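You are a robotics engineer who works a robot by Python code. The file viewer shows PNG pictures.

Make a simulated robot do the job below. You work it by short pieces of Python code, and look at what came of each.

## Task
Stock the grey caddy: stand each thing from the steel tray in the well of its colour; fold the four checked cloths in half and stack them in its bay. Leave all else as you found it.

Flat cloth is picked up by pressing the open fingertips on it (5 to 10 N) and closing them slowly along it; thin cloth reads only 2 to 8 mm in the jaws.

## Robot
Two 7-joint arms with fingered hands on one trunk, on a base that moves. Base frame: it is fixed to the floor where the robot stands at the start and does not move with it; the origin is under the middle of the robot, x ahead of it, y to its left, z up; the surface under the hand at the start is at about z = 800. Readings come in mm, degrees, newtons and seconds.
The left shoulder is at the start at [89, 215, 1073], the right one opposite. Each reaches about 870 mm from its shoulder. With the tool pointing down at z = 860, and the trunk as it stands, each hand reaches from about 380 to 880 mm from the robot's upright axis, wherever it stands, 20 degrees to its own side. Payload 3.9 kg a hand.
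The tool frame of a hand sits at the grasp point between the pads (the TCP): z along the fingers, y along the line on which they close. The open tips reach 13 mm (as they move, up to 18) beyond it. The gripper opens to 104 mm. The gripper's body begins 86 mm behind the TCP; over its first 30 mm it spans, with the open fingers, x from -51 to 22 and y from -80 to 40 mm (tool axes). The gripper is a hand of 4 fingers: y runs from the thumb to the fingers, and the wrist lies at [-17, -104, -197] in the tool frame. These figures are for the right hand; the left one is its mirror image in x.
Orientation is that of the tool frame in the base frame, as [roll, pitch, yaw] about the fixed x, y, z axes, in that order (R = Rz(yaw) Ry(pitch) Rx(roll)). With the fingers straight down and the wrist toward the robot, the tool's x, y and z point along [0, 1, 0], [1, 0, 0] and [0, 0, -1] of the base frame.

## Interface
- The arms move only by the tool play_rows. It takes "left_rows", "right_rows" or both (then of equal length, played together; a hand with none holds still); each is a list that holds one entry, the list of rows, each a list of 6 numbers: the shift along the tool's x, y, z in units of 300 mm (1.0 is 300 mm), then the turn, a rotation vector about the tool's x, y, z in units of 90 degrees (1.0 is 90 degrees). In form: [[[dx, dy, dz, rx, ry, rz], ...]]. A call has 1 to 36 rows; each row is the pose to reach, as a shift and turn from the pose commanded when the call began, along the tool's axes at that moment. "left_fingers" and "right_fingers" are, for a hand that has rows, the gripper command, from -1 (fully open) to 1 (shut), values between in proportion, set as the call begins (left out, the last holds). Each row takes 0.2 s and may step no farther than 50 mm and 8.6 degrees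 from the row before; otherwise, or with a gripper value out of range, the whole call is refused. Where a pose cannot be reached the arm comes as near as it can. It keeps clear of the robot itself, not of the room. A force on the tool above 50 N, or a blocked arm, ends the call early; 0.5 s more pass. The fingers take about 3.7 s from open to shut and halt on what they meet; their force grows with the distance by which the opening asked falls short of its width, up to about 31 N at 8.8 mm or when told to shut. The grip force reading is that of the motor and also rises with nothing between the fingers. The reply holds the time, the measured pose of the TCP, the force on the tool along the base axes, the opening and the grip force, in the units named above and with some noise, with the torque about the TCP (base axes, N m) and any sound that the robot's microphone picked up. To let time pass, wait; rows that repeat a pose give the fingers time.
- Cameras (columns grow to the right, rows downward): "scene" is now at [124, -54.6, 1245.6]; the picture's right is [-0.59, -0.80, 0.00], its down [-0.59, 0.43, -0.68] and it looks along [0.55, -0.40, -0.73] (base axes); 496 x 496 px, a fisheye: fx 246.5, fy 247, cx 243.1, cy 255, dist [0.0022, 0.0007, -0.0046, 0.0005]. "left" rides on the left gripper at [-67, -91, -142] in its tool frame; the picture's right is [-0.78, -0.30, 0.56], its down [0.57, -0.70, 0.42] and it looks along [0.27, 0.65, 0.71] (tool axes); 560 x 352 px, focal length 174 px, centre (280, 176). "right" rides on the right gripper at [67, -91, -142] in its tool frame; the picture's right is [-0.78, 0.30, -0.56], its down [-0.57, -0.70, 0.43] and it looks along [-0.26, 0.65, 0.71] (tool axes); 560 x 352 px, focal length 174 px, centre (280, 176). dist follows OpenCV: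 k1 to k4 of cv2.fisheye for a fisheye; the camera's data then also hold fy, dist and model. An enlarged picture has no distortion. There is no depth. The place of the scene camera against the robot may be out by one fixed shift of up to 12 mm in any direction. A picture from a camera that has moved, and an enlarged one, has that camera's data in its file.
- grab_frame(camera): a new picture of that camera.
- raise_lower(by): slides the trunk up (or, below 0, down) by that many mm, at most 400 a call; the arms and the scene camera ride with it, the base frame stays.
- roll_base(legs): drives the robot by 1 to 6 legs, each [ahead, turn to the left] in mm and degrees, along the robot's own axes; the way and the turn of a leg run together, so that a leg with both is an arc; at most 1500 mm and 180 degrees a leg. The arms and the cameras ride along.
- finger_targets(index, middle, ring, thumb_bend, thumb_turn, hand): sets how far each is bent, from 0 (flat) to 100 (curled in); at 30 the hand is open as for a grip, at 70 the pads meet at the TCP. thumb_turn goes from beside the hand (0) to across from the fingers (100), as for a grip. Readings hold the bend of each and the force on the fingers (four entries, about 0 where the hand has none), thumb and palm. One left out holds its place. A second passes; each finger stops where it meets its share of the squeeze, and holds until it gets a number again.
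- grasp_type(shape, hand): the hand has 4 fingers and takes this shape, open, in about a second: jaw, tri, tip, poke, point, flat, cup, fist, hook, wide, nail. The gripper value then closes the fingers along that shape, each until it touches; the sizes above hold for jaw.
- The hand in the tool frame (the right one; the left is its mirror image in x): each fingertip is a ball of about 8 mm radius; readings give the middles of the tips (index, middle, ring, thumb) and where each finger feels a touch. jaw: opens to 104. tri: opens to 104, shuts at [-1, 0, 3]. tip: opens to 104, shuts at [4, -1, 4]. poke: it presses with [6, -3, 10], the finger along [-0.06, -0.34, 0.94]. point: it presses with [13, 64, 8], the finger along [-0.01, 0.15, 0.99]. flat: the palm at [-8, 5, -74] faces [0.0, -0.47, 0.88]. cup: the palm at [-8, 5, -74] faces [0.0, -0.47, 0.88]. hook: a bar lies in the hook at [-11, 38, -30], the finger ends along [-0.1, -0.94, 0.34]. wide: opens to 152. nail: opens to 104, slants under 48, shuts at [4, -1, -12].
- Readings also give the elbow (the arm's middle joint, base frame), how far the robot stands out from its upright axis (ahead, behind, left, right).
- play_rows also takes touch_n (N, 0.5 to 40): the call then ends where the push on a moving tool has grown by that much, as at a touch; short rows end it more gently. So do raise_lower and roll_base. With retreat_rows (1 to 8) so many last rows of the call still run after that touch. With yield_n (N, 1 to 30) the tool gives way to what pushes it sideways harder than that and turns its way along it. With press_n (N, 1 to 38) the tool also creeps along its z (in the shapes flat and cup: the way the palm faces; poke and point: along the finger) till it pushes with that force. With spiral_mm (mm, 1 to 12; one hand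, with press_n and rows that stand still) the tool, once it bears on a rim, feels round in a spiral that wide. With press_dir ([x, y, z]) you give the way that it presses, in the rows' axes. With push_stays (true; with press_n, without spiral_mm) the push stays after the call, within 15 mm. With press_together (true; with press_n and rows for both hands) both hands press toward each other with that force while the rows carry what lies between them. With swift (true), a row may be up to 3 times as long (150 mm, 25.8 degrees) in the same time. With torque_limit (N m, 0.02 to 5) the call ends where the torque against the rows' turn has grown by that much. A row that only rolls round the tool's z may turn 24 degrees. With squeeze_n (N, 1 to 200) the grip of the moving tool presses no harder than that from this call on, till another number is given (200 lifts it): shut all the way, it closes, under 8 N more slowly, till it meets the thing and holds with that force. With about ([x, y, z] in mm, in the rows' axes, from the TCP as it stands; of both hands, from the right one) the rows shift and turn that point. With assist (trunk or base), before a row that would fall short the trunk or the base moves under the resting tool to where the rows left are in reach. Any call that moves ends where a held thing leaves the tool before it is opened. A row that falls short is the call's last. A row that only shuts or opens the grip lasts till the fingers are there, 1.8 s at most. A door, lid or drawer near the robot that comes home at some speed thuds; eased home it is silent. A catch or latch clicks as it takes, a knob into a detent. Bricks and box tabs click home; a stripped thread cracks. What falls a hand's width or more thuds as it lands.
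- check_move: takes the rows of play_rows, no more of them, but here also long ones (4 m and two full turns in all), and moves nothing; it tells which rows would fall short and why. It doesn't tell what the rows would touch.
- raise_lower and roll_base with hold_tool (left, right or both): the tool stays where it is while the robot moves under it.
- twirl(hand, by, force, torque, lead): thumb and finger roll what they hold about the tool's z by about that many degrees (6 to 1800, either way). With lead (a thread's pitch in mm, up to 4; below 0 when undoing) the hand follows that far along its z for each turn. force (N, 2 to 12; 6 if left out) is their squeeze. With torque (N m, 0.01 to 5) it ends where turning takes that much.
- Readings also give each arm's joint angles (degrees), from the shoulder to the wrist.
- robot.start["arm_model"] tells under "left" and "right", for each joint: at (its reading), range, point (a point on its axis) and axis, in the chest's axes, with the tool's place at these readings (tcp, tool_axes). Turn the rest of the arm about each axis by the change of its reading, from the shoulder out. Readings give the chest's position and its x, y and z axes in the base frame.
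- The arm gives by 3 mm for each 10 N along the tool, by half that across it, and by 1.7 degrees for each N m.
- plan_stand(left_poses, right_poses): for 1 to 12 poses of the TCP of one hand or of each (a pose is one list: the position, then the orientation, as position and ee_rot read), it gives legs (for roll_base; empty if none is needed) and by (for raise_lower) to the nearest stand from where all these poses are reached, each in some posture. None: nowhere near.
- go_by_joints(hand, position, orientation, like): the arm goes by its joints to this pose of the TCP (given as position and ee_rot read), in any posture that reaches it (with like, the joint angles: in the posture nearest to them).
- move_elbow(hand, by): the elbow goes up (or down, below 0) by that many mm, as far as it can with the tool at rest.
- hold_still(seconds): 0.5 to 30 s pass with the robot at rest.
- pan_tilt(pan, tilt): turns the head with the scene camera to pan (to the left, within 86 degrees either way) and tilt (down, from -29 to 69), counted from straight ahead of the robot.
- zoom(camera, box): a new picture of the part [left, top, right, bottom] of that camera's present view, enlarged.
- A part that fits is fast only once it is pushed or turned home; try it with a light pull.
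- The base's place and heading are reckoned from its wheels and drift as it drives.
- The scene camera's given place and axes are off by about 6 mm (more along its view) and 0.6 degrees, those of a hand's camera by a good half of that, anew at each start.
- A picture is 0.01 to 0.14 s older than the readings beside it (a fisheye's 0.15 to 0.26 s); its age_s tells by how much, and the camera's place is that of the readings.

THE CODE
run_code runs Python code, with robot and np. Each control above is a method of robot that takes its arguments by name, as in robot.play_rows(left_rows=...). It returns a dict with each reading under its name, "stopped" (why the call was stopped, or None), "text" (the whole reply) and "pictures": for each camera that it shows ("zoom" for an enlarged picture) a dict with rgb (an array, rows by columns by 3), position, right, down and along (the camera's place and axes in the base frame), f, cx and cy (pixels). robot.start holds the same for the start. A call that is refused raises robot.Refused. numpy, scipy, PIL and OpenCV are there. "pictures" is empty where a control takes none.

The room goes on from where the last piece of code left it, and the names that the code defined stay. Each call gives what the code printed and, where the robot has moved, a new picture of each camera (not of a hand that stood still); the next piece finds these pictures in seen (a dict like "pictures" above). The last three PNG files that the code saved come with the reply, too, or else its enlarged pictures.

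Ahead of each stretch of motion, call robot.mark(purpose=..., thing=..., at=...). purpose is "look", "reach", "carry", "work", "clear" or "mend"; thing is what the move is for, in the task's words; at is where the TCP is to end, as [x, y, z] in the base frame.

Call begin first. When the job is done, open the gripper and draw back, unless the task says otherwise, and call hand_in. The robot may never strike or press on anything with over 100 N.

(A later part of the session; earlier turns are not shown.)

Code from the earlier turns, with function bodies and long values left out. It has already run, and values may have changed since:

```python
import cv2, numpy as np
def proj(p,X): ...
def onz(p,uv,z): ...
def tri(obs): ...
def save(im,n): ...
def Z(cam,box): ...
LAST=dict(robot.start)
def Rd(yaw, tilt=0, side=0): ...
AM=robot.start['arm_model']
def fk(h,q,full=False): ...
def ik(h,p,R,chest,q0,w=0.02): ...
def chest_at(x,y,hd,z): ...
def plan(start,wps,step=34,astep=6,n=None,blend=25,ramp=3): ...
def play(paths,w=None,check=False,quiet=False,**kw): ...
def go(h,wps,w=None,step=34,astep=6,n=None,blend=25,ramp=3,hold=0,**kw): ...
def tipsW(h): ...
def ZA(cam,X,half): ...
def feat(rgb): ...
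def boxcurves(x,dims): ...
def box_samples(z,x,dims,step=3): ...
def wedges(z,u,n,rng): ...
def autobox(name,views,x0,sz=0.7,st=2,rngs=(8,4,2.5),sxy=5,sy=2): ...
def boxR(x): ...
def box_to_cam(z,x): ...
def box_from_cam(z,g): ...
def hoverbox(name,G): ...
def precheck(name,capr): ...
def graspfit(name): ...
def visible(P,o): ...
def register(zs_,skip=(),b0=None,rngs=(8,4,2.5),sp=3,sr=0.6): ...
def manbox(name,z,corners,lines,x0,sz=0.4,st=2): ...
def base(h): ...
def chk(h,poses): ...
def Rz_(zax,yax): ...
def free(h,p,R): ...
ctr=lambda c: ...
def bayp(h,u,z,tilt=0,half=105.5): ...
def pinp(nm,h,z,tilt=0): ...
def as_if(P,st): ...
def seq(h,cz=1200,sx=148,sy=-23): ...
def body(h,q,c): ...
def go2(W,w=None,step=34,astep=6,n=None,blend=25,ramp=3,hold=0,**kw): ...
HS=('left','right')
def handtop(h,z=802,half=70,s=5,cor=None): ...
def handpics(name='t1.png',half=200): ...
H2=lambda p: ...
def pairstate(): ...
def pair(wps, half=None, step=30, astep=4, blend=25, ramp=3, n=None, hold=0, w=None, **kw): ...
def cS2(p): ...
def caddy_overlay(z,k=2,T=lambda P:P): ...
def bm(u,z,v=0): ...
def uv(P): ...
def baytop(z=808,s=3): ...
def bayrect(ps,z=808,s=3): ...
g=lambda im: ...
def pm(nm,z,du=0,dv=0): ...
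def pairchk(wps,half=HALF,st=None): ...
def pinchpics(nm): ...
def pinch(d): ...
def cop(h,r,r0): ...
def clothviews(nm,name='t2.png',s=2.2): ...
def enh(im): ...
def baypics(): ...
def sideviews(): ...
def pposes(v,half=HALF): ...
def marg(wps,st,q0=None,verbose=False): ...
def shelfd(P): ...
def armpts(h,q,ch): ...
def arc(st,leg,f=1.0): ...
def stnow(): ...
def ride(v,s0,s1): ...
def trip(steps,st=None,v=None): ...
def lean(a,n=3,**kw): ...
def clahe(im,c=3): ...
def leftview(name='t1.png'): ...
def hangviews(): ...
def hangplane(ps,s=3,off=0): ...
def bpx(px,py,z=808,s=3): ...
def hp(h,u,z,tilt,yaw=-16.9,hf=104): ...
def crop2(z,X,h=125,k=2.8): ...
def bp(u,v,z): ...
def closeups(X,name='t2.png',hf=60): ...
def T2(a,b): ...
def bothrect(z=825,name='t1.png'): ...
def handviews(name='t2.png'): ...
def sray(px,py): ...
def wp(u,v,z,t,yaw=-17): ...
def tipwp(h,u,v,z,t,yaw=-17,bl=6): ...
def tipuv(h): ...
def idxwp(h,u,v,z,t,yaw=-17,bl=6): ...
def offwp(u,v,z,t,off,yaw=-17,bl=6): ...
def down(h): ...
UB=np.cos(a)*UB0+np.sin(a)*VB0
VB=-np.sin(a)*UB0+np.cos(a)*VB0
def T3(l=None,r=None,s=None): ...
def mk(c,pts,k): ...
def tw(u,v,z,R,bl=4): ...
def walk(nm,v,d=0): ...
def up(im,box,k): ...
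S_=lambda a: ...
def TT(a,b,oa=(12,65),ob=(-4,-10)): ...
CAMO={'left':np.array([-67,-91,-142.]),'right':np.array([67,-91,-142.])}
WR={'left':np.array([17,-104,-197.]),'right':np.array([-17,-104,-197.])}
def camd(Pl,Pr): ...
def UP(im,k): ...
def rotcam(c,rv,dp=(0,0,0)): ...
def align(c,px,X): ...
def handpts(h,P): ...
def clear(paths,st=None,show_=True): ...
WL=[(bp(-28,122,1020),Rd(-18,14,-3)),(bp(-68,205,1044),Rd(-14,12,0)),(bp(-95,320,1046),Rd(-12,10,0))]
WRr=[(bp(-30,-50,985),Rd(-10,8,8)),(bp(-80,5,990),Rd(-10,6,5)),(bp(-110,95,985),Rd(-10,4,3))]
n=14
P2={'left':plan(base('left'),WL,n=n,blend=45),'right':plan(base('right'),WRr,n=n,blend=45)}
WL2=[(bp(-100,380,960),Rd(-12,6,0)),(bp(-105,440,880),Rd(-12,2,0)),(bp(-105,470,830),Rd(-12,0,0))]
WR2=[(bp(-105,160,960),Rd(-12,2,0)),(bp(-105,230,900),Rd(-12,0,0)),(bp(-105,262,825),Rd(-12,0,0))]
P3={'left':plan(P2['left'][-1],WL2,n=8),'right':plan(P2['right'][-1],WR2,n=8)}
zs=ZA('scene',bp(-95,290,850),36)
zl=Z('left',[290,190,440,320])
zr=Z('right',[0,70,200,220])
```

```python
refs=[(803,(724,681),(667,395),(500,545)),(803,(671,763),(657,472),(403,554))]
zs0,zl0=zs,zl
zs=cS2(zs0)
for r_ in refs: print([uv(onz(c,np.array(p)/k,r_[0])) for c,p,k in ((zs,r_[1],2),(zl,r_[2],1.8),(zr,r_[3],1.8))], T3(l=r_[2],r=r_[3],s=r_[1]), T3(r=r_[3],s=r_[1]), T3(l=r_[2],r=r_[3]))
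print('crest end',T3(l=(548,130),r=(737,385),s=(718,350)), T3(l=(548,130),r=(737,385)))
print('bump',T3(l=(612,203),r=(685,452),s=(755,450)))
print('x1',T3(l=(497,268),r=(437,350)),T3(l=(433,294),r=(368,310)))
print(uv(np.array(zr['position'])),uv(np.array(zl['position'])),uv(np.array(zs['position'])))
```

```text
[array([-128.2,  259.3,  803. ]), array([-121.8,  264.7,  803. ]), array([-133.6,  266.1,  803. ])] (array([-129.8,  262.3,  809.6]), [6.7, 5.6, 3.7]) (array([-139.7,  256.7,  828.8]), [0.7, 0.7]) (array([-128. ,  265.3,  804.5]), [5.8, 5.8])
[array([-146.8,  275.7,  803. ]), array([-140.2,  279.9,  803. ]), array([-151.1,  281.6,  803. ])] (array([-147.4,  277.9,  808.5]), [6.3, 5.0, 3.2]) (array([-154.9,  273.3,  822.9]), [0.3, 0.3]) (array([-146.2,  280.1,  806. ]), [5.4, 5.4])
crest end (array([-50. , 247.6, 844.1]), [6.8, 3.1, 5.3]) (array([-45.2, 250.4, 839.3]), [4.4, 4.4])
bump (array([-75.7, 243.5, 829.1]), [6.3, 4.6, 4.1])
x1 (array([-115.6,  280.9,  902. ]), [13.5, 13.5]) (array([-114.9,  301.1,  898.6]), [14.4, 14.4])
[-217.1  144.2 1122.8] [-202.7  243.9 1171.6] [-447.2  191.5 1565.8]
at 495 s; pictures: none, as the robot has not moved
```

```python
print(LAST["left joints allow a turn about the tool's z of"],LAST['trunk travel left (down, up)'],AM['left']['range'],AM['right']['range'])
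ch=chest_at(*stnow())
BOT=[bp(-173,v,z) for v,z in ((115,880),(55,925),(0,915),(-62,925),(-135,925))]
def armdense(h,q):
    pts=fk(h,q,True)[2]@ch[1].T+ch[0]; s=np.linspace(0,1,25)[:,None]
    return np.vstack([pts[3]*(1-s)+pts[5]*s])
for yaw in (-12,15,35,55,70):
  for side in (35,50):
    for P in (bp(-75,275,885),):
        R=Rd(yaw,0,side); q=np.array(LAST['right_joint angles'],float); p0,R0=base('right')
        for pp,RR in plan((p0,R0),[(P,R)],n=5): q,ep,er=ik('right',pp,RR,ch,q)
        rg=np.array(AM['right']['range']); mg=np.minimum(q-rg[:,0],rg[:,1]-q); A=armdense('right',q)
        print(yaw,side,'ep %.0f er %.0f j%d:%d'%(ep,er,mg.argmin()+1,mg.min()),q.round(),'wrist',uv(P+R@WR['right']),'bottle %d'%min(np.linalg.norm(A-b,axis=1).min() for b in BOT),'cam',uv(P+R@CAMO['right']))
for yaw in (-30,-50,-70,-90):
    P=bp(-90,335,1048); R=Rd(yaw,8,0); q=np.array(LAST['left_joint angles'],float)
    for pp,RR in plan(base('left'),[(P,R)],n=5): q,ep,er=ik('left',pp,RR,ch,q)
    rg=np.array(AM['left']['range']); mg=np.minimum(q-rg[:,0],rg[:,1]-q)
    print('L',yaw,'ep %.0f j%d:%d'%(ep,mg.argmin()+1,mg.min()),q.round(),'hand',shelfd(handpts('left',(P,R))).min().round(),'arm',shelfd(armpts('left',q,ch)).min().round(),'cam',shelfd(P+R@CAMO['left']).round())
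```

```text
[280.0, -40.0] [-818.0, 122.0] [[-66.0, 170.0], [-23.0, 147.0], [-147.0, 147.0], [2.0, 144.0], [-164.0, 164.0], [-115.0, 115.0], [-172.0, 172.0]] [[-66.0, 170.0], [-23.0, 147.0], [-147.0, 147.0], [2.0, 144.0], [-164.0, 164.0], [-115.0, 115.0], [-172.0, 172.0]]
-12 35 ep 0 er 0 j2:37 [ 28.  15. -70.  81.  11. -30.  75.] wrist [-170.1  141.3 1036.6] bottle 137 cam [-164.   242.3 1039.7]
-12 50 ep 0 er 0 j2:40 [ 27.  17. -70.  78.  25. -13.  71.] wrist [-167.8  106.5  998.6] bottle 89 cam [-161.3  203.3 1027.6]
15 35 ep 0 er 0 j2:40 [ 46.  17. -76.  75.  74. -27.  19.] wrist [ -99.1  112.7 1036.6] bottle 139 cam [-139.4  205.5 1039.7]
15 50 ep 0 er 0 j2:32 [ 38.   9. -55.  61.  95. -41. -10.] wrist [-81.1  82.7 998.6] bottle 107 cam [-119.3  171.9 1027.6]
35 35 ep 0 er 0 j2:26 [ 48.   4. -59.  53.  92. -52. -23.] wrist [ -42.1  114.2 1036.6] bottle 159 cam [-111.8  187.6 1039.7]
35 50 ep 6 er 2 j2:12 [ 54. -10. -34.  21.  91. -66. -40.] wrist [-15.   92.2 998.6] bottle 152 cam [ -81.4  162.9 1027.6]
55 35 ep 11 er 3 j2:10 [ 59. -12. -46.  21.  91. -68. -51.] wrist [  10.9  135.2 1036.6] bottle 197 cam [ -79.7  180.3 1039.7]
55 50 ep 30 er 10 j2:11 [ 57. -11. -39.  21.  91. -74. -46.] wrist [ 43.9 123.8 998.6] bottle 182 cam [ -42.7  167.5 1027.6]
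70 35 ep 26 er 8 j2:9 [ 62. -13. -49.  21.  91. -74. -59.] wrist [  44.2  162.2 1036.6] bottle 215 cam [ -55.   182.3 1039.7]
70 50 ep 47 er 15 j2:10 [ 60. -12. -45.  21.  91. -79. -52.] wrist [ 79.  159.7 998.6] bottle 204 cam [ -16.   179.5 1027.6]
L -30 ep 0 j4:3 [ -7.  72. -33. 141.   4. -61.  71.] hand 28.0 arm 94.0 cam 115.0
L -50 ep 0 j4:4 [ -8.  86. -31. 139.  15. -37.  60.] hand 28.0 arm 66.0 cam 115.0
L -70 ep 0 j4:7 [  8.  98. -45. 136.  37. -17.  37.] hand 28.0 arm 26.0 cam 101.0
L -90 ep 0 j4:12 [ 11.  94. -34. 131.  99. -28. -31.] hand 28.0 arm 0.0 cam 77.0
at 495 s; pictures: none, as the robot has not moved
```

```python
XR=[onz(zr,np.array(r_[3])/1.8,804) for r_ in refs]
zs,a,e=align(cS2(zs0),[np.array(r_[1])/2 for r_ in refs],XR); print(a,e)
zl,a,e=align(zl0,[np.array(r_[2])/1.8 for r_ in refs],XR); print(a,e)
A_r={1:[(388,62),(460,145),(515,208),(562,267),(612,313),(655,355),(675,390)],2:[(257,72),(345,165),(413,232),(477,287),(522,330),(580,372),(640,410)],3:[(150,68),(220,180),(298,257),(368,310),(437,350),(495,385),(560,425)]}
A_l={1:[(325,215),(385,215),(425,207),(458,200),(492,192),(520,182)],2:[(295,295),(378,305),(433,294),(467,280),(497,268),(530,255),(565,235)],3:[(345,372),(425,383),(475,372),(502,355),(530,335),(560,310)]}
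for a in A_l:
    for pl_ in A_l[a]:
        res=[(T3(l=pl_,r=pr_),pr_) for pr_ in A_r[a]]; b=min(res,key=lambda t:t[0][1][0]); print(a,pl_,b[1],b[0])
print('crest end',T3(l=(548,130),r=(737,385),s=(718,350)))
print('crest',T3(l=(490,100),r=(683,278)),T3(l=(440,98),r=(618,180)),T3(l=(402,98),r=(577,108)),T3(l=(365,98),r=(520,22)))
```

```text
[0.47 0.18 0.15] 1.1
[ 0.89  1.62 -1.07] 0.4
1 (325, 215) (612, 313) (array([ 29.8, 384. , 686.9]), [0.5, 0.5])
1 (385, 215) (562, 267) (array([-62.8, 313.7, 856.9]), [0.9, 0.9])
1 (425, 207) (612, 313) (array([-55.6, 302.5, 835.4]), [0.8, 0.8])
1 (458, 200) (612, 313) (array([-71.8, 286.1, 865. ]), [0.4, 0.4])
1 (492, 192) (612, 313) (array([-85.3, 272.4, 889.8]), [0.1, 0.1])
1 (520, 182) (675, 390) (array([-60.2, 268.1, 826.1]), [0.3, 0.3])
2 (295, 295) (522, 330) (array([ 33.3, 452.7, 594.9]), [0.6, 0.6])
2 (378, 305) (413, 232) (array([-101.2,  320.9,  889.2]), [0.3, 0.3])
2 (433, 294) (413, 232) (array([-116.5,  296.9,  921. ]), [0.7, 0.7])
2 (467, 280) (477, 287) (array([-109.6,  290.1,  901.4]), [0.2, 0.2])
2 (497, 268) (522, 330) (array([-104.4,  283.2,  885. ]), [0.2, 0.2])
2 (530, 255) (522, 330) (array([-113.2,  270.9,  906. ]), [1.2, 1.2])
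2 (565, 235) (580, 372) (array([-106.5,  260.9,  890.4]), [0.8, 0.8])
3 (345, 372) (150, 68) (array([-138.7,  315.4,  960.6]), [1.8, 1.8])
3 (425, 383) (150, 68) (array([-150.8,  293.1,  981.6]), [0.3, 0.3])
3 (475, 372) (150, 68) (array([-155.9,  280.8,  993.3]), [0.1, 0.1])
3 (502, 355) (368, 310) (array([-133.9,  289.7,  910.5]), [1.0, 1.0])
3 (530, 335) (437, 350) (array([-127. ,  282.8,  894.9]), [0.2, 0.2])
3 (560, 310) (495, 385) (array([-121. ,  273.6,  882.7]), [0.3, 0.3])
crest end (array([-55.3, 249.3, 843.2]), [0.8, 2.5, 3.2])
crest (array([-74.3, 257.1, 916.3]), [2.4, 2.4]) (array([-88.1, 265.7, 955.2]), [3.1, 3.1]) (array([-93.5, 271.7, 974.2]), [2.9, 2.9]) (array([-100.8,  276.2,  994.3]), [3.1, 3.1])
at 495 s; pictures: none, as the robot has not moved
```

```python
RG=Rd(42,0,35); TG=bp(-77,260,874); PRE=TG-52*RG[:,2]
print(uv(PRE),RG.T@np.c_[UB,VB,[0,0,1]])
W=[(bp(-50,175,960),Rd(22,0,24)),(PRE,RG)]
ps=plan(base('right'),W,blend=40); print(len(ps))
r=play({'right':ps+plan(ps[-1],[(TG,RG)],n=3)},check=True)
```

```text
[-51.7 244.2 916.6] [[-0.69  0.44  0.57]
 [ 0.53  0.85  0.  ]
 [-0.49  0.3  -0.82]]
14
every row is in reach
right fingertips at the last pose, as now bent (base frame): [[709.0, -122.0, 875.0], [720.0, -135.0, 864.0], [721.0, -199.0, 900.0], [661.0, -177.0, 871.0]]
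at 495 s; pictures: scene
```

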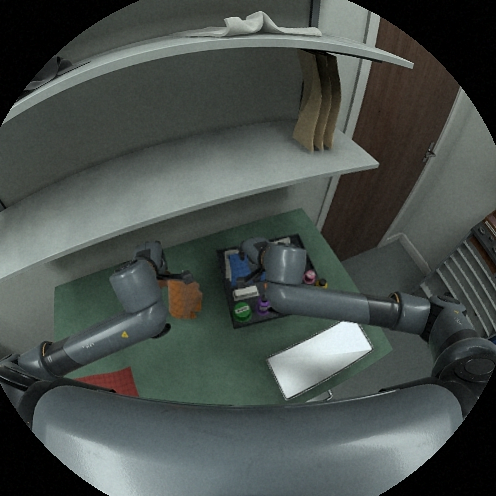

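```python
robot.mark(purpose='mend',thing='orange checked cloth',at=[float(x) for x in TG])
r=play({'right':ps})
zs=ZA('scene',bp(-85,280,870),40); zl=Z('left',[280,160,470,320]); zr=Z('right',[100,70,380,300])
save(UP(clahe(zs['rgb'],2),2),'t1.png'); save(UP(clahe(zl['rgb'],2),1.8),'t2.png'); save(UP(clahe(zr['rgb'],2),1.8),'t3.png')
```

```text
t 497.8 stopped: None
right pos [708.7, -175.2, 915.5] rot [180.0, -34.9, 131.9] F [-0.2, -1.0, 0.7] T [0.01, -0.02, -0.04] w 55.2 gf 0.1
   tips [[10.4, 34.7, 4.5], [-11.0, 34.3, 4.1], [-30.4, -6.9, -54.2], [0.1, -36.7, 3.1]] ff [0.0, 0.0, 0.0, 0.0, 0.0, 0.0] q [58.4, 3.4, -62.2, 41.0, 107.3, -59.6, -35.2] elbow [399.2, -364.8, 1221.0]
at 498 s; pictures: scene, right, t1.png, t2.png, t3.png
```

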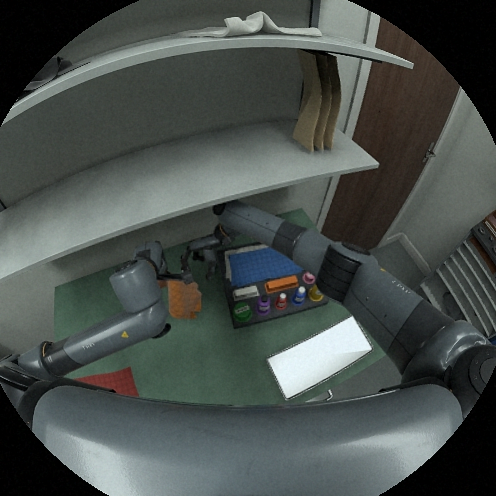

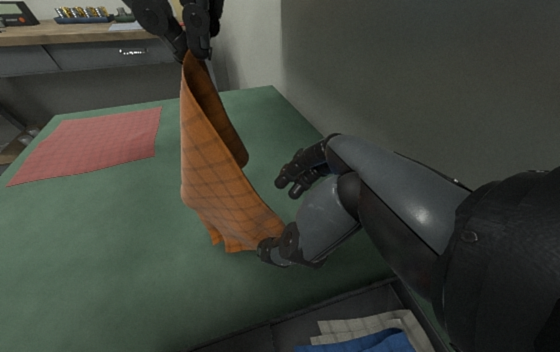

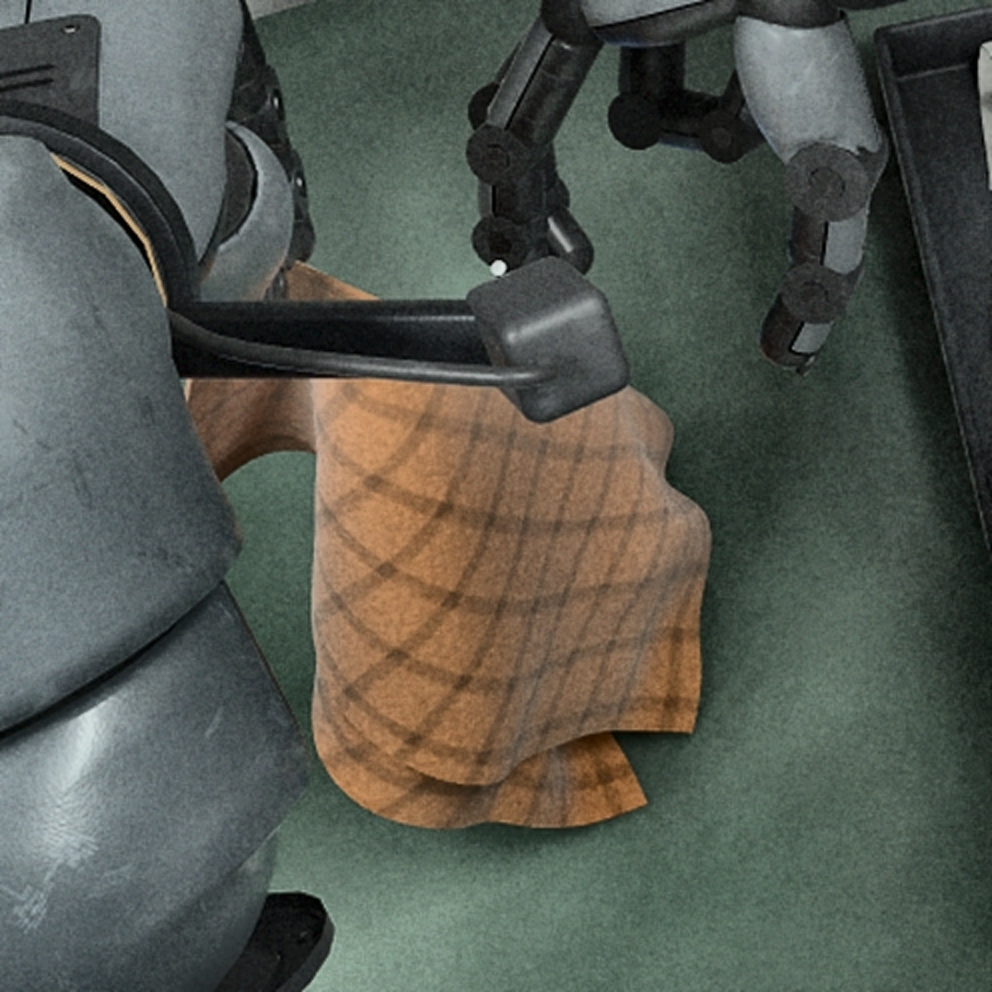

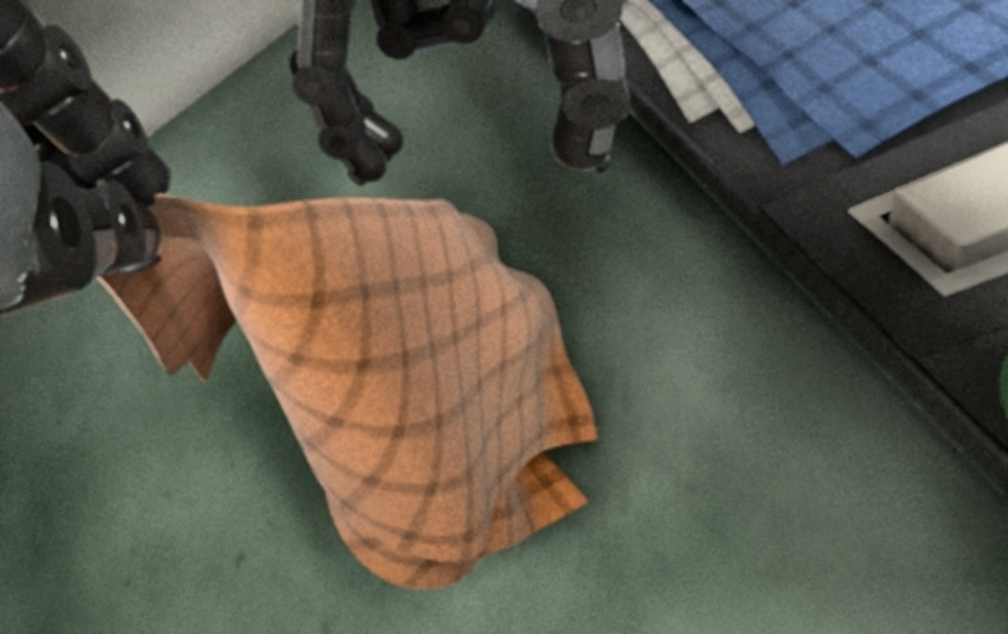

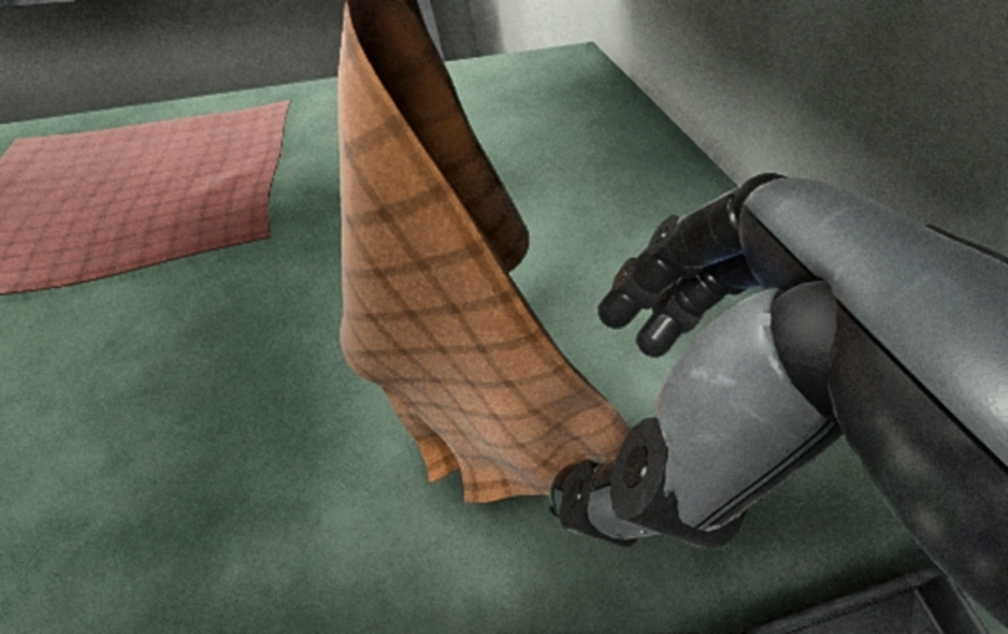

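```python
zl0=zl; zs0=zs
TW=tipsW('right')
XR=[onz(zr,np.array(p)/1.8,804) for p in ((465,502),(430,483))]; print([uv(x) for x in XR])
zl,a,e=align(zl0,[np.array(p)/1.8 for p in ((597,439),(588,503),(368,165),(583,148))],XR+[TW[0],TW[3]]); print(a,e)
zs,a,e=align(cS2(zs0),[np.array(p)/2 for p in ((694,733),(648,804),(790,340))],XR+[TW[3]]); print(a,e)
# crest: intersect right-camera silhouette rays with the left-camera silhouette
Lsil=np.array([(250,208),(310,200),(380,199),(445,201),(470,214),(492,228),(497,255)])/1.8
Ld=[Lsil[i]*(1-f)+Lsil[i+1]*f for i in range(len(Lsil)-1) for f in np.linspace(0,1,20)]
CR=[]
for p in [(400,118),(442,180),(483,240),(512,282),(540,322),(562,352),(590,382),(612,405),(628,425)]:
    b=min([tri([(zl,q),(zr,np.array(p)/1.8)])+(q*1.8,) for q in Ld],key=lambda t:t[1][0]); CR.append(b[0]); print(p,uv(b[0]),b[1],b[2].round(),'tool',(RG.T@(b[0]-TG)).round())
ims=[]
for c,k in ((zl,1.8),(zr,1.8)):
    im=UP(clahe(c['rgb'],2),k).copy()
    for X,col in [(TG,(255,0,0)),(TG+RG@[10,35,4],(0,255,255)),(TG+RG@[-11,35,4],(0,255,255)),(TG+RG@[0,-37,3],(0,255,255))]+[(x,(255,255,0)) for x in CR]:
        u=proj(c,X)*k; cv2.circle(im,(int(u[0]),int(u[1])),4,col,-1)
    ims.append(im)
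save(ims[0],'t1.png'); save(ims[1],'t2.png')
```

```text
[array([-128.9,  260.3,  804. ]), array([-146.9,  275.5,  804. ])]
[-0.38  1.34  1.7 ] 6.7
[-0.54  0.1   1.67] 5.6
(400, 118) [-101.5  282.2 1008.1] [0.1, 0.1] [321. 200.] tool [104.   6. -91.]
(442, 180) [-95.2 277.4 990.9] [0.1, 0.1] [354. 199.] tool [ 87.   5. -82.]
(483, 240) [-87.7 272.7 970.7] [0.0, 0.0] [383. 199.] tool [ 68.   5. -70.]
(512, 282) [-81.5 269.2 953.8] [0.1, 0.1] [404. 200.] tool [ 53.   5. -60.]
(540, 322) [-74.5 265.3 935. ] [0.0, 0.0] [424. 200.] tool [ 36.   6. -50.]
(562, 352) [-68.  262.4 918.2] [0.2, 0.2] [438. 201.] tool [ 20.   7. -40.]
(590, 382) [-57.9 261.1 894.3] [0.0, 0.0] [449. 203.] tool [ -1.  11. -26.]
(612, 405) [-48.1 261.  870.4] [0.1, 0.1] [456. 206.] tool [-22.  16. -11.]
(628, 425) [-39.5 260.3 847.8] [0.1, 0.1] [462. 210.] tool [-41.  20.   3.]
at 498 s; pictures: t1.png, t2.png
```

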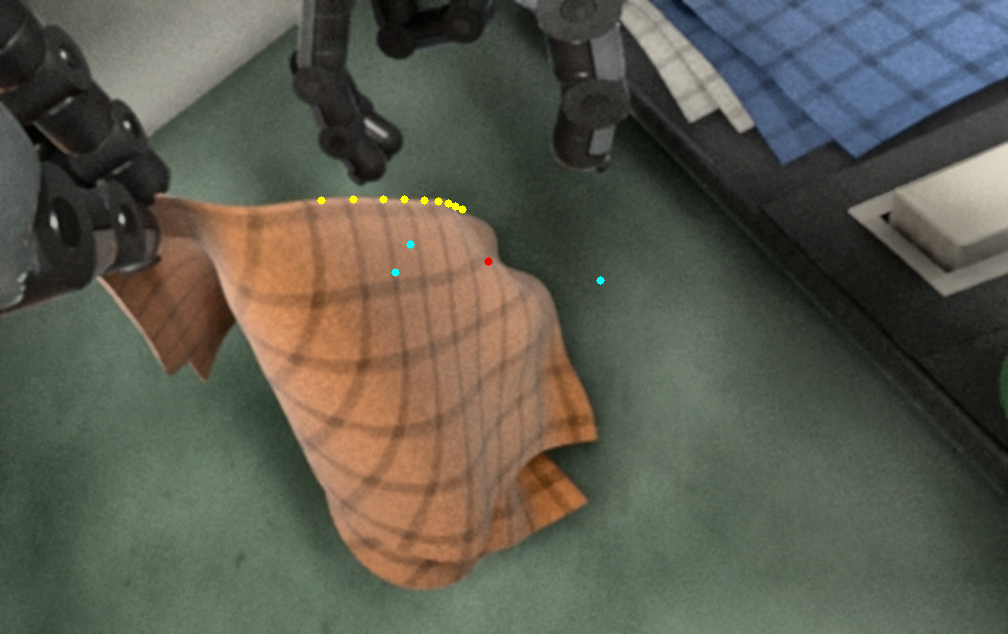

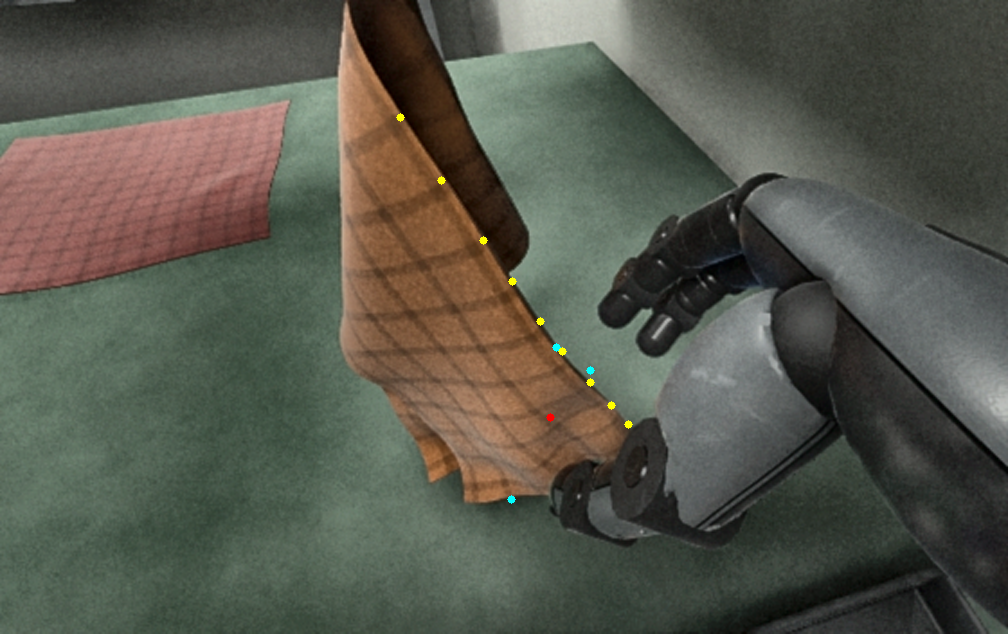

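```python
TG2=TG+RG@[-4,6,-8]
robot.mark(purpose='mend',thing='orange checked cloth',at=[float(x) for x in TG2])
r=go('right',[(TG2,RG)],n=4,quiet=True)
r=play({'right':[base('right')]*3},w=0)
zs=ZA('scene',bp(-85,280,870),40); zl=Z('left',[280,160,470,320]); zr=Z('right',[150,120,350,280])
save(UP(clahe(zs['rgb'],2),2),'t1.png'); save(UP(clahe(zl['rgb'],2),1.8),'t2.png'); save(UP(clahe(zr['rgb'],2),1.8),'t3.png')
```

```text
t 502.5 stopped: None
right pos [700.2, -155.6, 878.2] rot [-179.9, -34.7, 131.8] F [-0.1, -1.1, 0.8] T [0.04, -0.01, -0.02] w 0.0 gf 31.0
   tips [[6.8, 1.4, 3.6], [-11.4, -0.3, 4.1], [-29.8, -6.2, -63.5], [-0.2, -10.9, 3.8]] ff [0.0, 0.1, 0.0, 0.0, 0.0, 0.1] q [58.5, -6.5, -58.7, 25.0, 106.1, -59.6, -44.1] elbow [408.9, -316.9, 1219.1]
at 502 s; pictures: scene, right, t1.png, t2.png, t3.png
```

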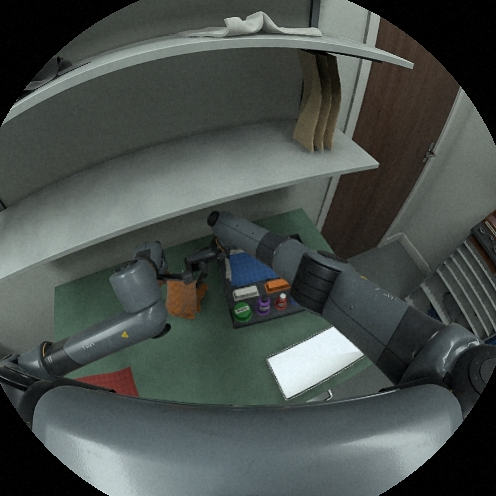

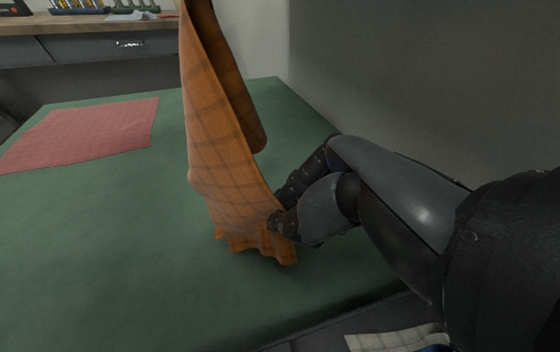

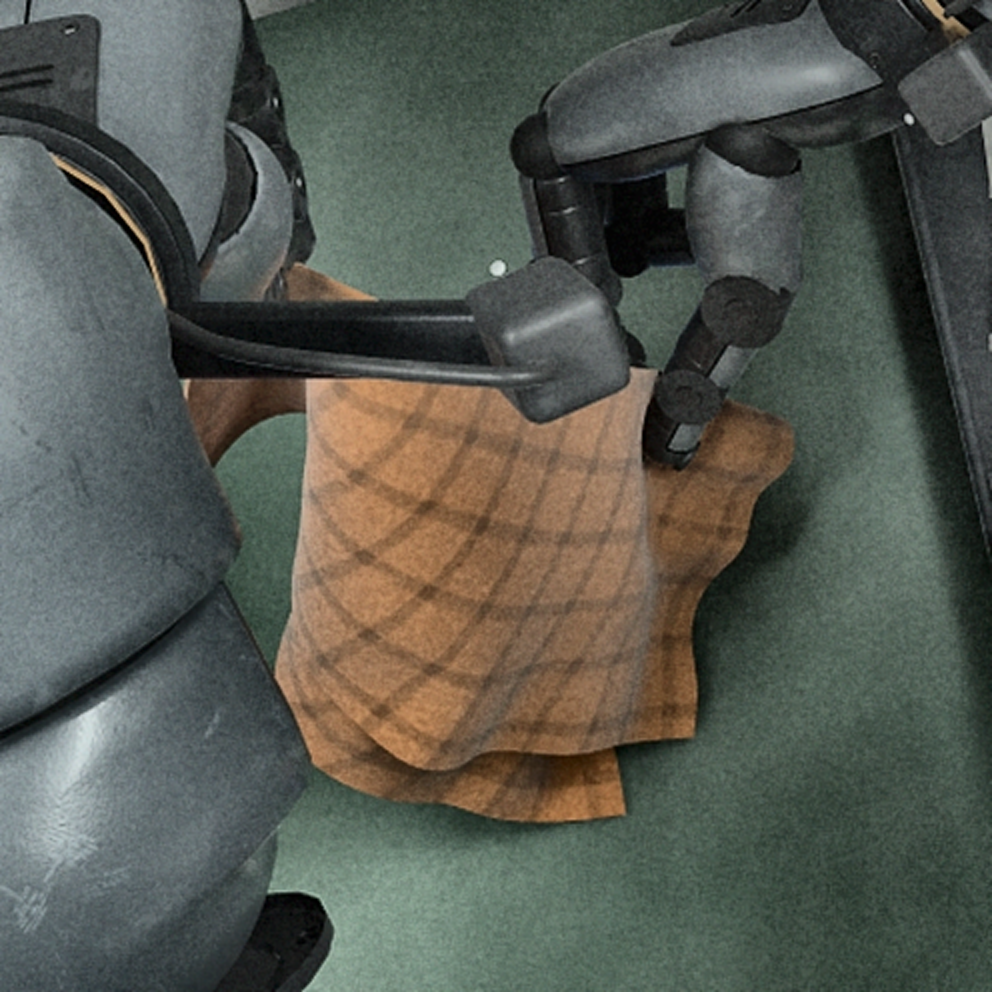

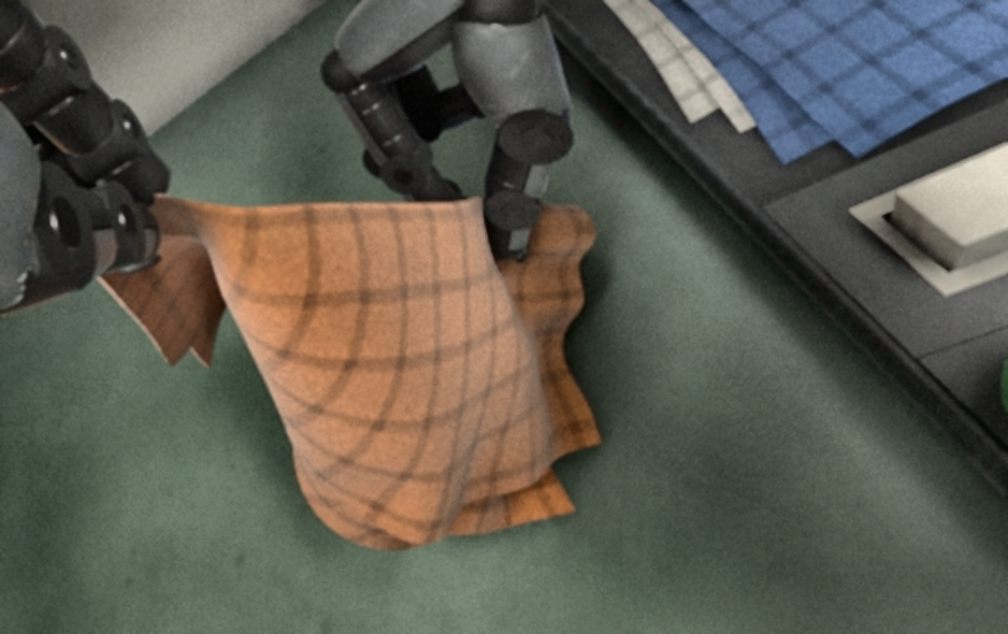

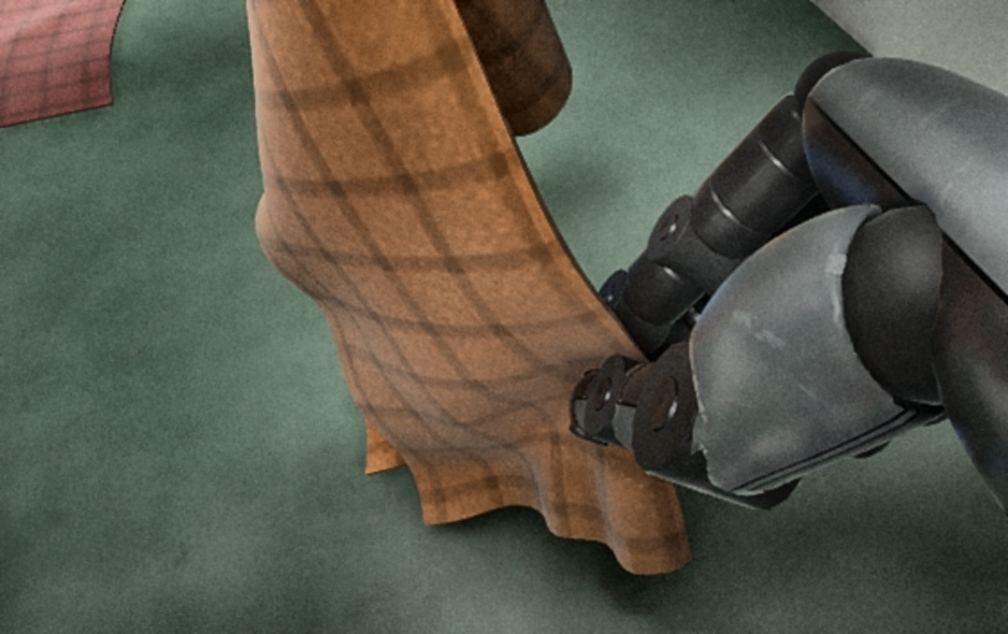

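```python
WL=[(bp(-82,362,1022),Rd(-15,7,-2)),(bp(-62,384,980),Rd(-19,4,-3))]
WRr=[(bp(-66,222,925),Rd(16,2,21)),(bp(-62,196,970),Rd(-13,4,3))]
n=14
P2={'left':plan(base('left'),WL,n=n,blend=45),'right':plan(base('right'),WRr,n=n,blend=45)}
print([round(np.linalg.norm(a[0]-b[0])) for a,b in zip(P2['left'],P2['right'])])
clear(P2); r=play(P2,check=True)
```

```text
[179, 175, 170, 166, 163, 163, 164, 166, 169, 173, 179, 184, 187, 188]
l [ -94  322 1046] hand 41 arm 119 cam 113 ep 0 j4:5 | r [-67 259 880] hand 203 arm 131 cam 186 ep 0 j2:22 | cams 189
l [ -92  326 1043] hand 41 arm 116 cam 112 ep 0 j4:5 | r [-67 255 886] hand 196 arm 136 cam 181 ep 0 j2:29 | cams 180
l [ -90  333 1039] hand 42 arm 111 cam 111 ep 0 j4:5 | r [-67 248 894] hand 186 arm 136 cam 173 ep 0 j2:36 | cams 169
l [ -88  340 1034] hand 45 arm 106 cam 109 ep 0 j4:5 | r [-66 241 903] hand 174 arm 136 cam 166 ep 0 j2:41 | cams 157
l [ -86  346 1029] hand 49 arm 101 cam 108 ep 0 j4:6 | r [-66 234 912] hand 164 arm 133 cam 161 ep 0 j2:45 | cams 147
l [ -83  352 1023] hand 52 arm 96 cam 107 ep 0 j4:7 | r [-66 228 921] hand 153 arm 130 cam 157 ep 0 j2:47 | cams 138
l [ -80  358 1017] hand 57 arm 92 cam 107 ep 0 j4:8 | r [-65 222 929] hand 144 arm 123 cam 153 ep 0 j2:47 | cams 129
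l [ -77  364 1011] hand 63 arm 87 cam 107 ep 0 j4:9 | r [-65 217 936] hand 135 arm 116 cam 148 ep 0 j2:46 | cams 119
l [ -74  369 1005] hand 69 arm 84 cam 108 ep 0 j4:10 | r [-64 212 944] hand 127 arm 112 cam 144 ep 0 j2:46 | cams 109
l [-70 374 998] hand 75 arm 81 cam 110 ep 0 j4:12 | r [-64 207 951] hand 119 arm 110 cam 140 ep 0 j2:44 | cams 100
l [-67 378 991] hand 82 arm 79 cam 112 ep 0 j4:13 | r [-63 202 959] hand 112 arm 109 cam 136 ep 0 j2:43 | cams 91
l [-64 382 985] hand 88 arm 78 cam 114 ep 0 j4:14 | r [-62 199 965] hand 106 arm 109 cam 133 ep 0 j2:42 | cams 85
l [-63 383 981] hand 91 arm 77 cam 116 ep 0 j4:15 | r [-62 197 969] hand 103 arm 108 cam 130 ep 0 j2:41 | cams 81
l [-62 384 980] hand 92 arm 77 cam 116 ep 0 j4:15 | r [-62 196 970] hand 102 arm 108 cam 130 ep 0 j2:40 | cams 80
every row is in reach
left fingertips at the last pose, as now bent (base frame): [[740.0, -47.0, 977.0], [743.0, -29.0, 977.0], [740.0, -5.0, 1042.0], [730.0, -34.0, 977.0]]
right fingertips at the last pose, as now bent (base frame): [[691.0, -213.0, 967.0], [685.0, -230.0, 966.0], [670.0, -249.0, 1031.0], [677.0, -217.0, 967.0]]
at 502 s; pictures: scene
```

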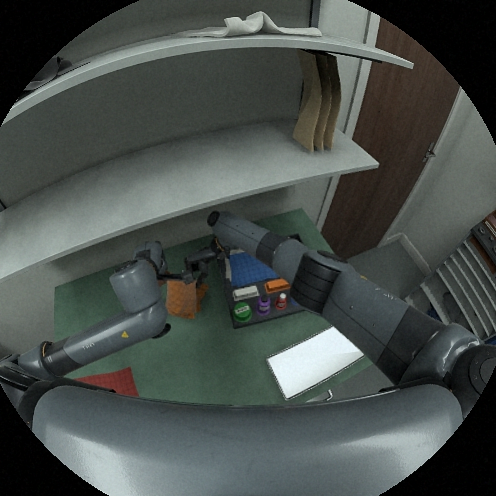

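```python
robot.mark(purpose='mend',thing='orange checked cloth',at=[float(x) for x in bp(-62,196,970)])
r=play(P2)
zs=ZA('scene',bp(-62,290,900),55); zl=Z('left',[230,70,530,320]); zr=Z('right',[30,70,330,320])
save(UP(g(zs['rgb']),2),'t1.png'); save(UP(g(zl['rgb']),1.8),'t2.png'); save(UP(g(zr['rgb']),1.8),'t3.png')
```

```text
t 505.7 stopped: None
left pos [737.7, -40.1, 980.7] rot [176.2, 3.2, 70.9] F [-1.1, -6.0, 0.7] T [-0.07, 0.08, 0.04] w 0.0 gf 31.0
   tips [[-7.0, 3.1, 4.8], [10.8, 1.2, 3.3], [30.6, -6.4, -64.2], [1.6, -8.8, 2.8]] ff [0.0, 0.0, 0.1, 0.0, 0.1, 0.1] q [-8.8, 67.6, -33.4, 128.3, 5.0, -55.6, 76.9] elbow [495.0, 334.9, 1239.0]
right pos [687.8, -216.6, 971.1] rot [175.9, -2.8, 77.1] F [1.1, 4.9, -0.7] T [0.04, -0.02, 0.04] w 0.0 gf 31.1
   tips [[6.8, 1.4, 3.6], [-11.4, -0.3, 4.1], [-30.1, -4.1, -63.9], [0.5, -10.2, 3.4]] ff [0.1, 0.0, 0.1, 0.1, 0.1, 0.0] q [39.7, 21.8, -73.6, 99.1, 5.4, -68.5, 73.1] elbow [296.9, -434.9, 1161.0]
at 506 s; pictures: scene, right, left, t1.png, t2.png, t3.png
```

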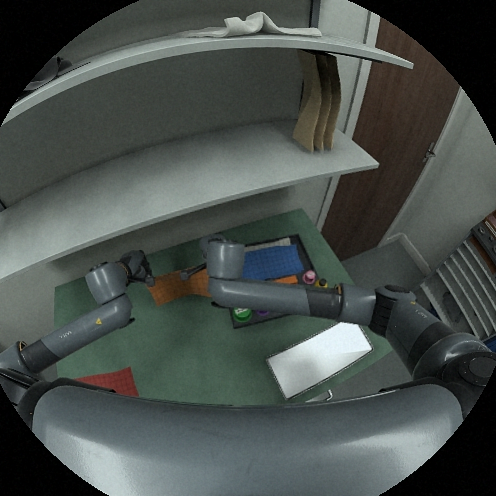

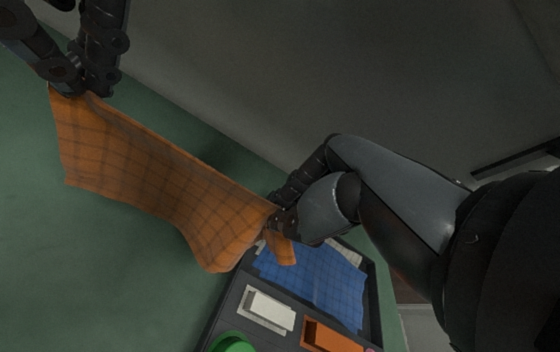

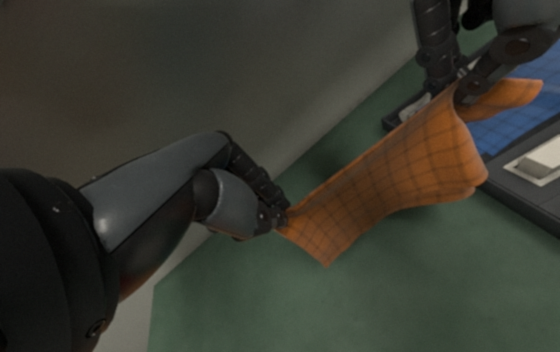

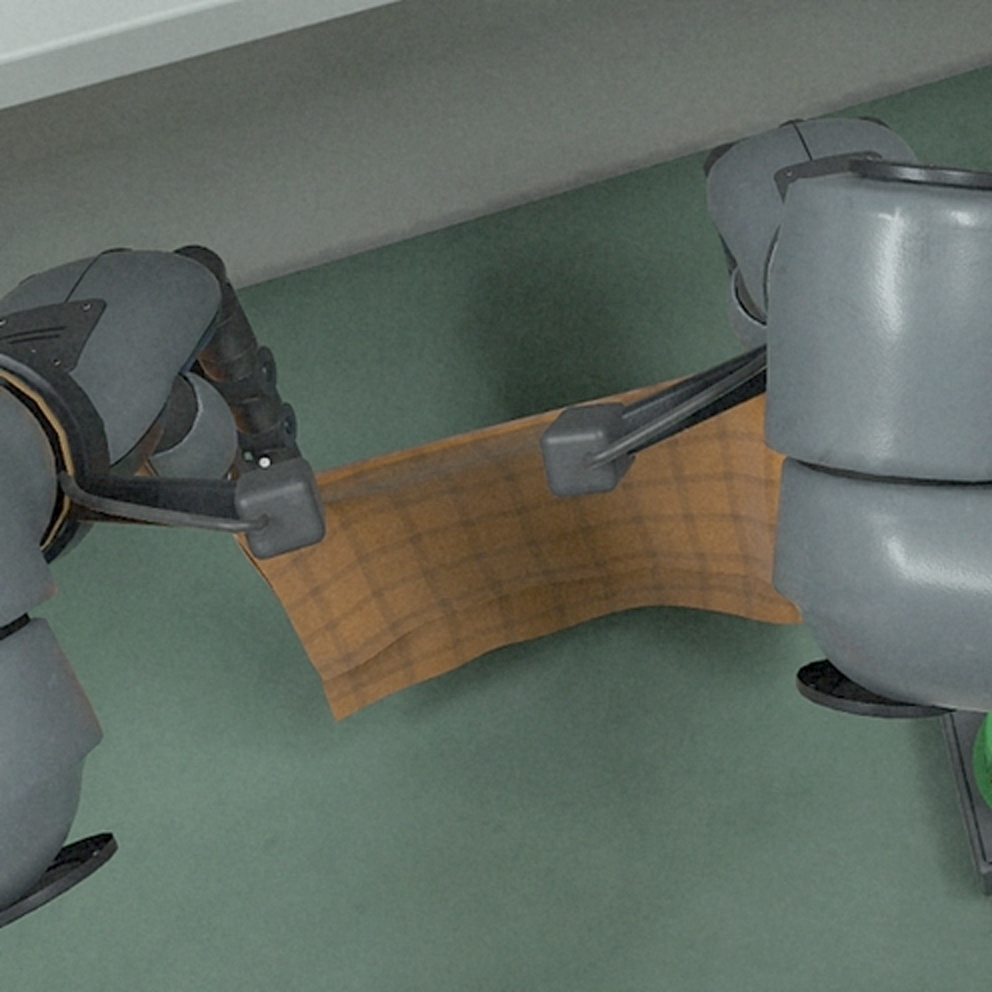

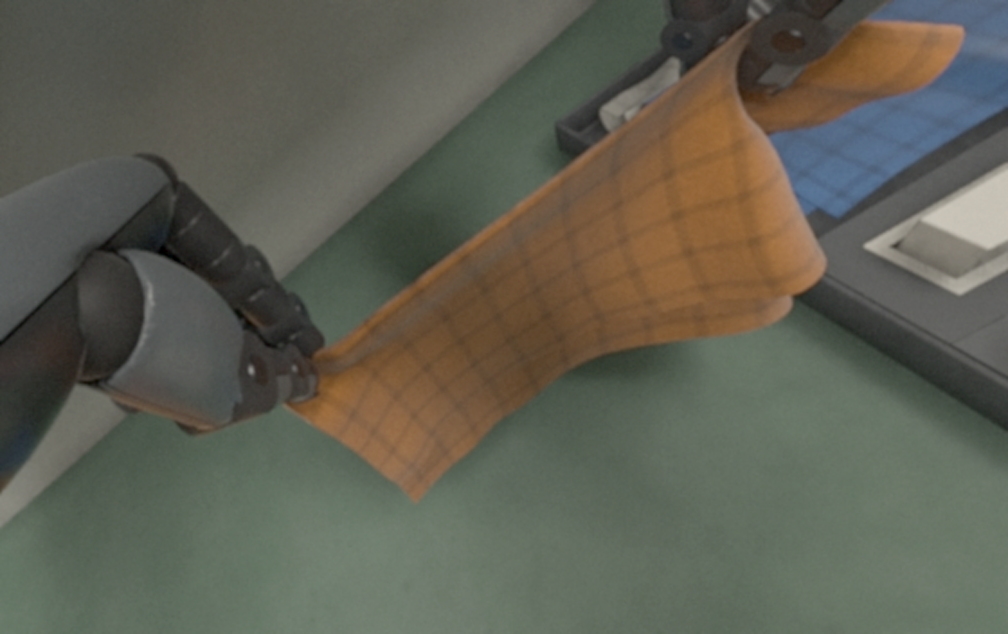

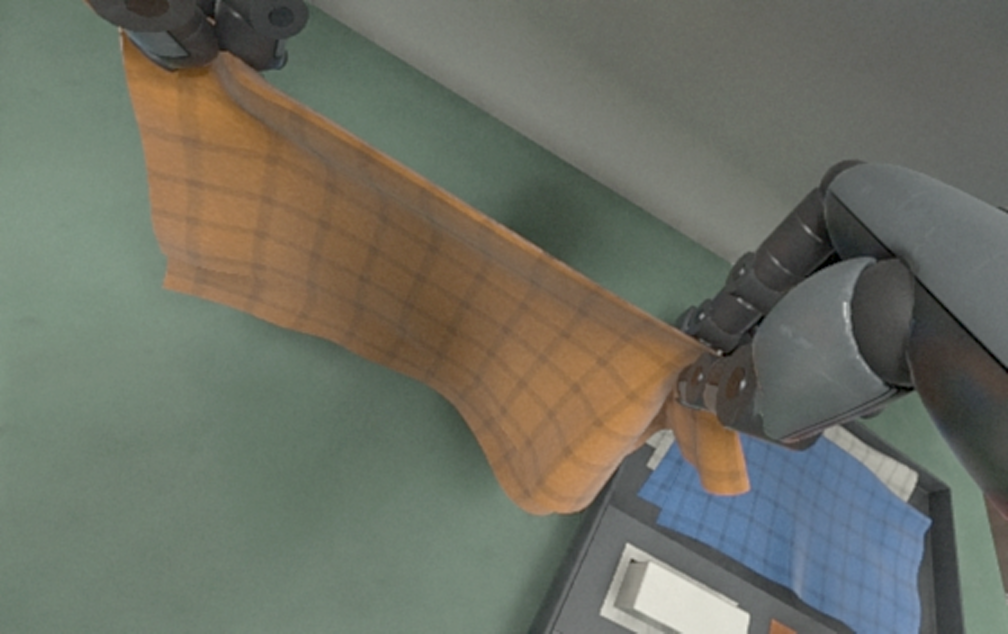

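```python
WL=[(bp(-60,366,984),Rd(-20,4,-20))]; WRr=[(bp(-60,184,976),Rd(-8,4,-22))]
n=7
P2={'left':plan(base('left'),WL,n=n),'right':plan(base('right'),WRr,n=n)}
clear(P2); print(camd(P2['left'][-1],P2['right'][-1]))
```

```text
l [-62 381 981] hand 91 arm 77 cam 115 ep 0 j4:15 | r [-61 198 971] hand 101 arm 106 cam 130 ep 0 j2:44 | cams 75
l [-62 379 981] hand 90 arm 76 cam 112 ep 0 j4:16 | r [-61 196 972] hand 100 arm 105 cam 133 ep 0 j6:43 | cams 75
l [-61 376 982] hand 89 arm 76 cam 108 ep 0 j4:16 | r [-61 193 973] hand 95 arm 104 cam 139 ep 0 j6:39 | cams 77
l [-61 372 983] hand 89 arm 76 cam 104 ep 0 j4:17 | r [-60 189 974] hand 92 arm 104 cam 147 ep 0 j6:35 | cams 82
l [-60 369 984] hand 89 arm 77 cam 101 ep 0 j4:17 | r [-60 186 975] hand 90 arm 106 cam 154 ep 0 j6:32 | cams 88
l [-60 367 984] hand 90 arm 78 cam 100 ep 0 j4:18 | r [-60 185 976] hand 89 arm 107 cam 159 ep 0 j6:30 | cams 93
l [-60 366 984] hand 90 arm 79 cam 100 ep 0 j4:18 | r [-60 184 976] hand 89 arm 107 cam 160 ep 0 j6:30 | cams 94
(np.float64(94.57346884053905), array([-162.5,  358.9, 1133.6]), array([-173.1,  284.7, 1076. ]))
at 506 s; pictures: none, as the robot has not moved
```

```python
robot.mark(purpose='mend',thing='orange checked cloth',at=[float(x) for x in bp(-60,184,976)])
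r=play(P2)
zs=ZA('scene',bp(-62,250,900),55); zl=Z('left',[230,30,560,320]); zr=Z('right',[30,70,330,320])
save(UP(g(zs['rgb']),2),'t1.png'); save(UP(g(zl['rgb']),1.8),'t2.png'); save(UP(g(zr['rgb']),1.8),'t3.png')
```

```text
t 507.5 stopped: None
left pos [735.6, -53.9, 983.4] rot [176.0, 19.7, 68.6] F [-0.1, -2.6, 0.0] T [-0.04, 0.06, -0.03] w 0.0 gf 30.8
   tips [[-7.2, 4.2, 3.6], [10.8, 1.2, 3.3], [30.6, -6.4, -64.2], [1.9, -7.7, 2.8]] ff [0.1, 0.0, 0.0, 0.0, 0.1, 0.1] q [-15.6, 68.5, -26.3, 125.8, 12.6, -35.9, 78.3] elbow [476.0, 347.9, 1246.8]
right pos [684.6, -232.9, 975.5] rot [175.5, 22.2, 80.6] F [-0.1, 2.3, 0.0] T [0.06, -0.08, 0.05] w 0.0 gf 30.7
   tips [[6.8, 1.4, 3.6], [-11.4, -0.3, 4.1], [-30.1, -4.1, -63.9], [0.5, -10.2, 3.4]] ff [0.0, 0.0, 0.0, 0.0, 0.0, 0.0] q [48.5, 15.6, -82.4, 93.1, 2.5, -84.9, 65.1] elbow [341.9, -415.0, 1181.1]
at 508 s; pictures: scene, right, left, t1.png, t2.png, t3.png
```

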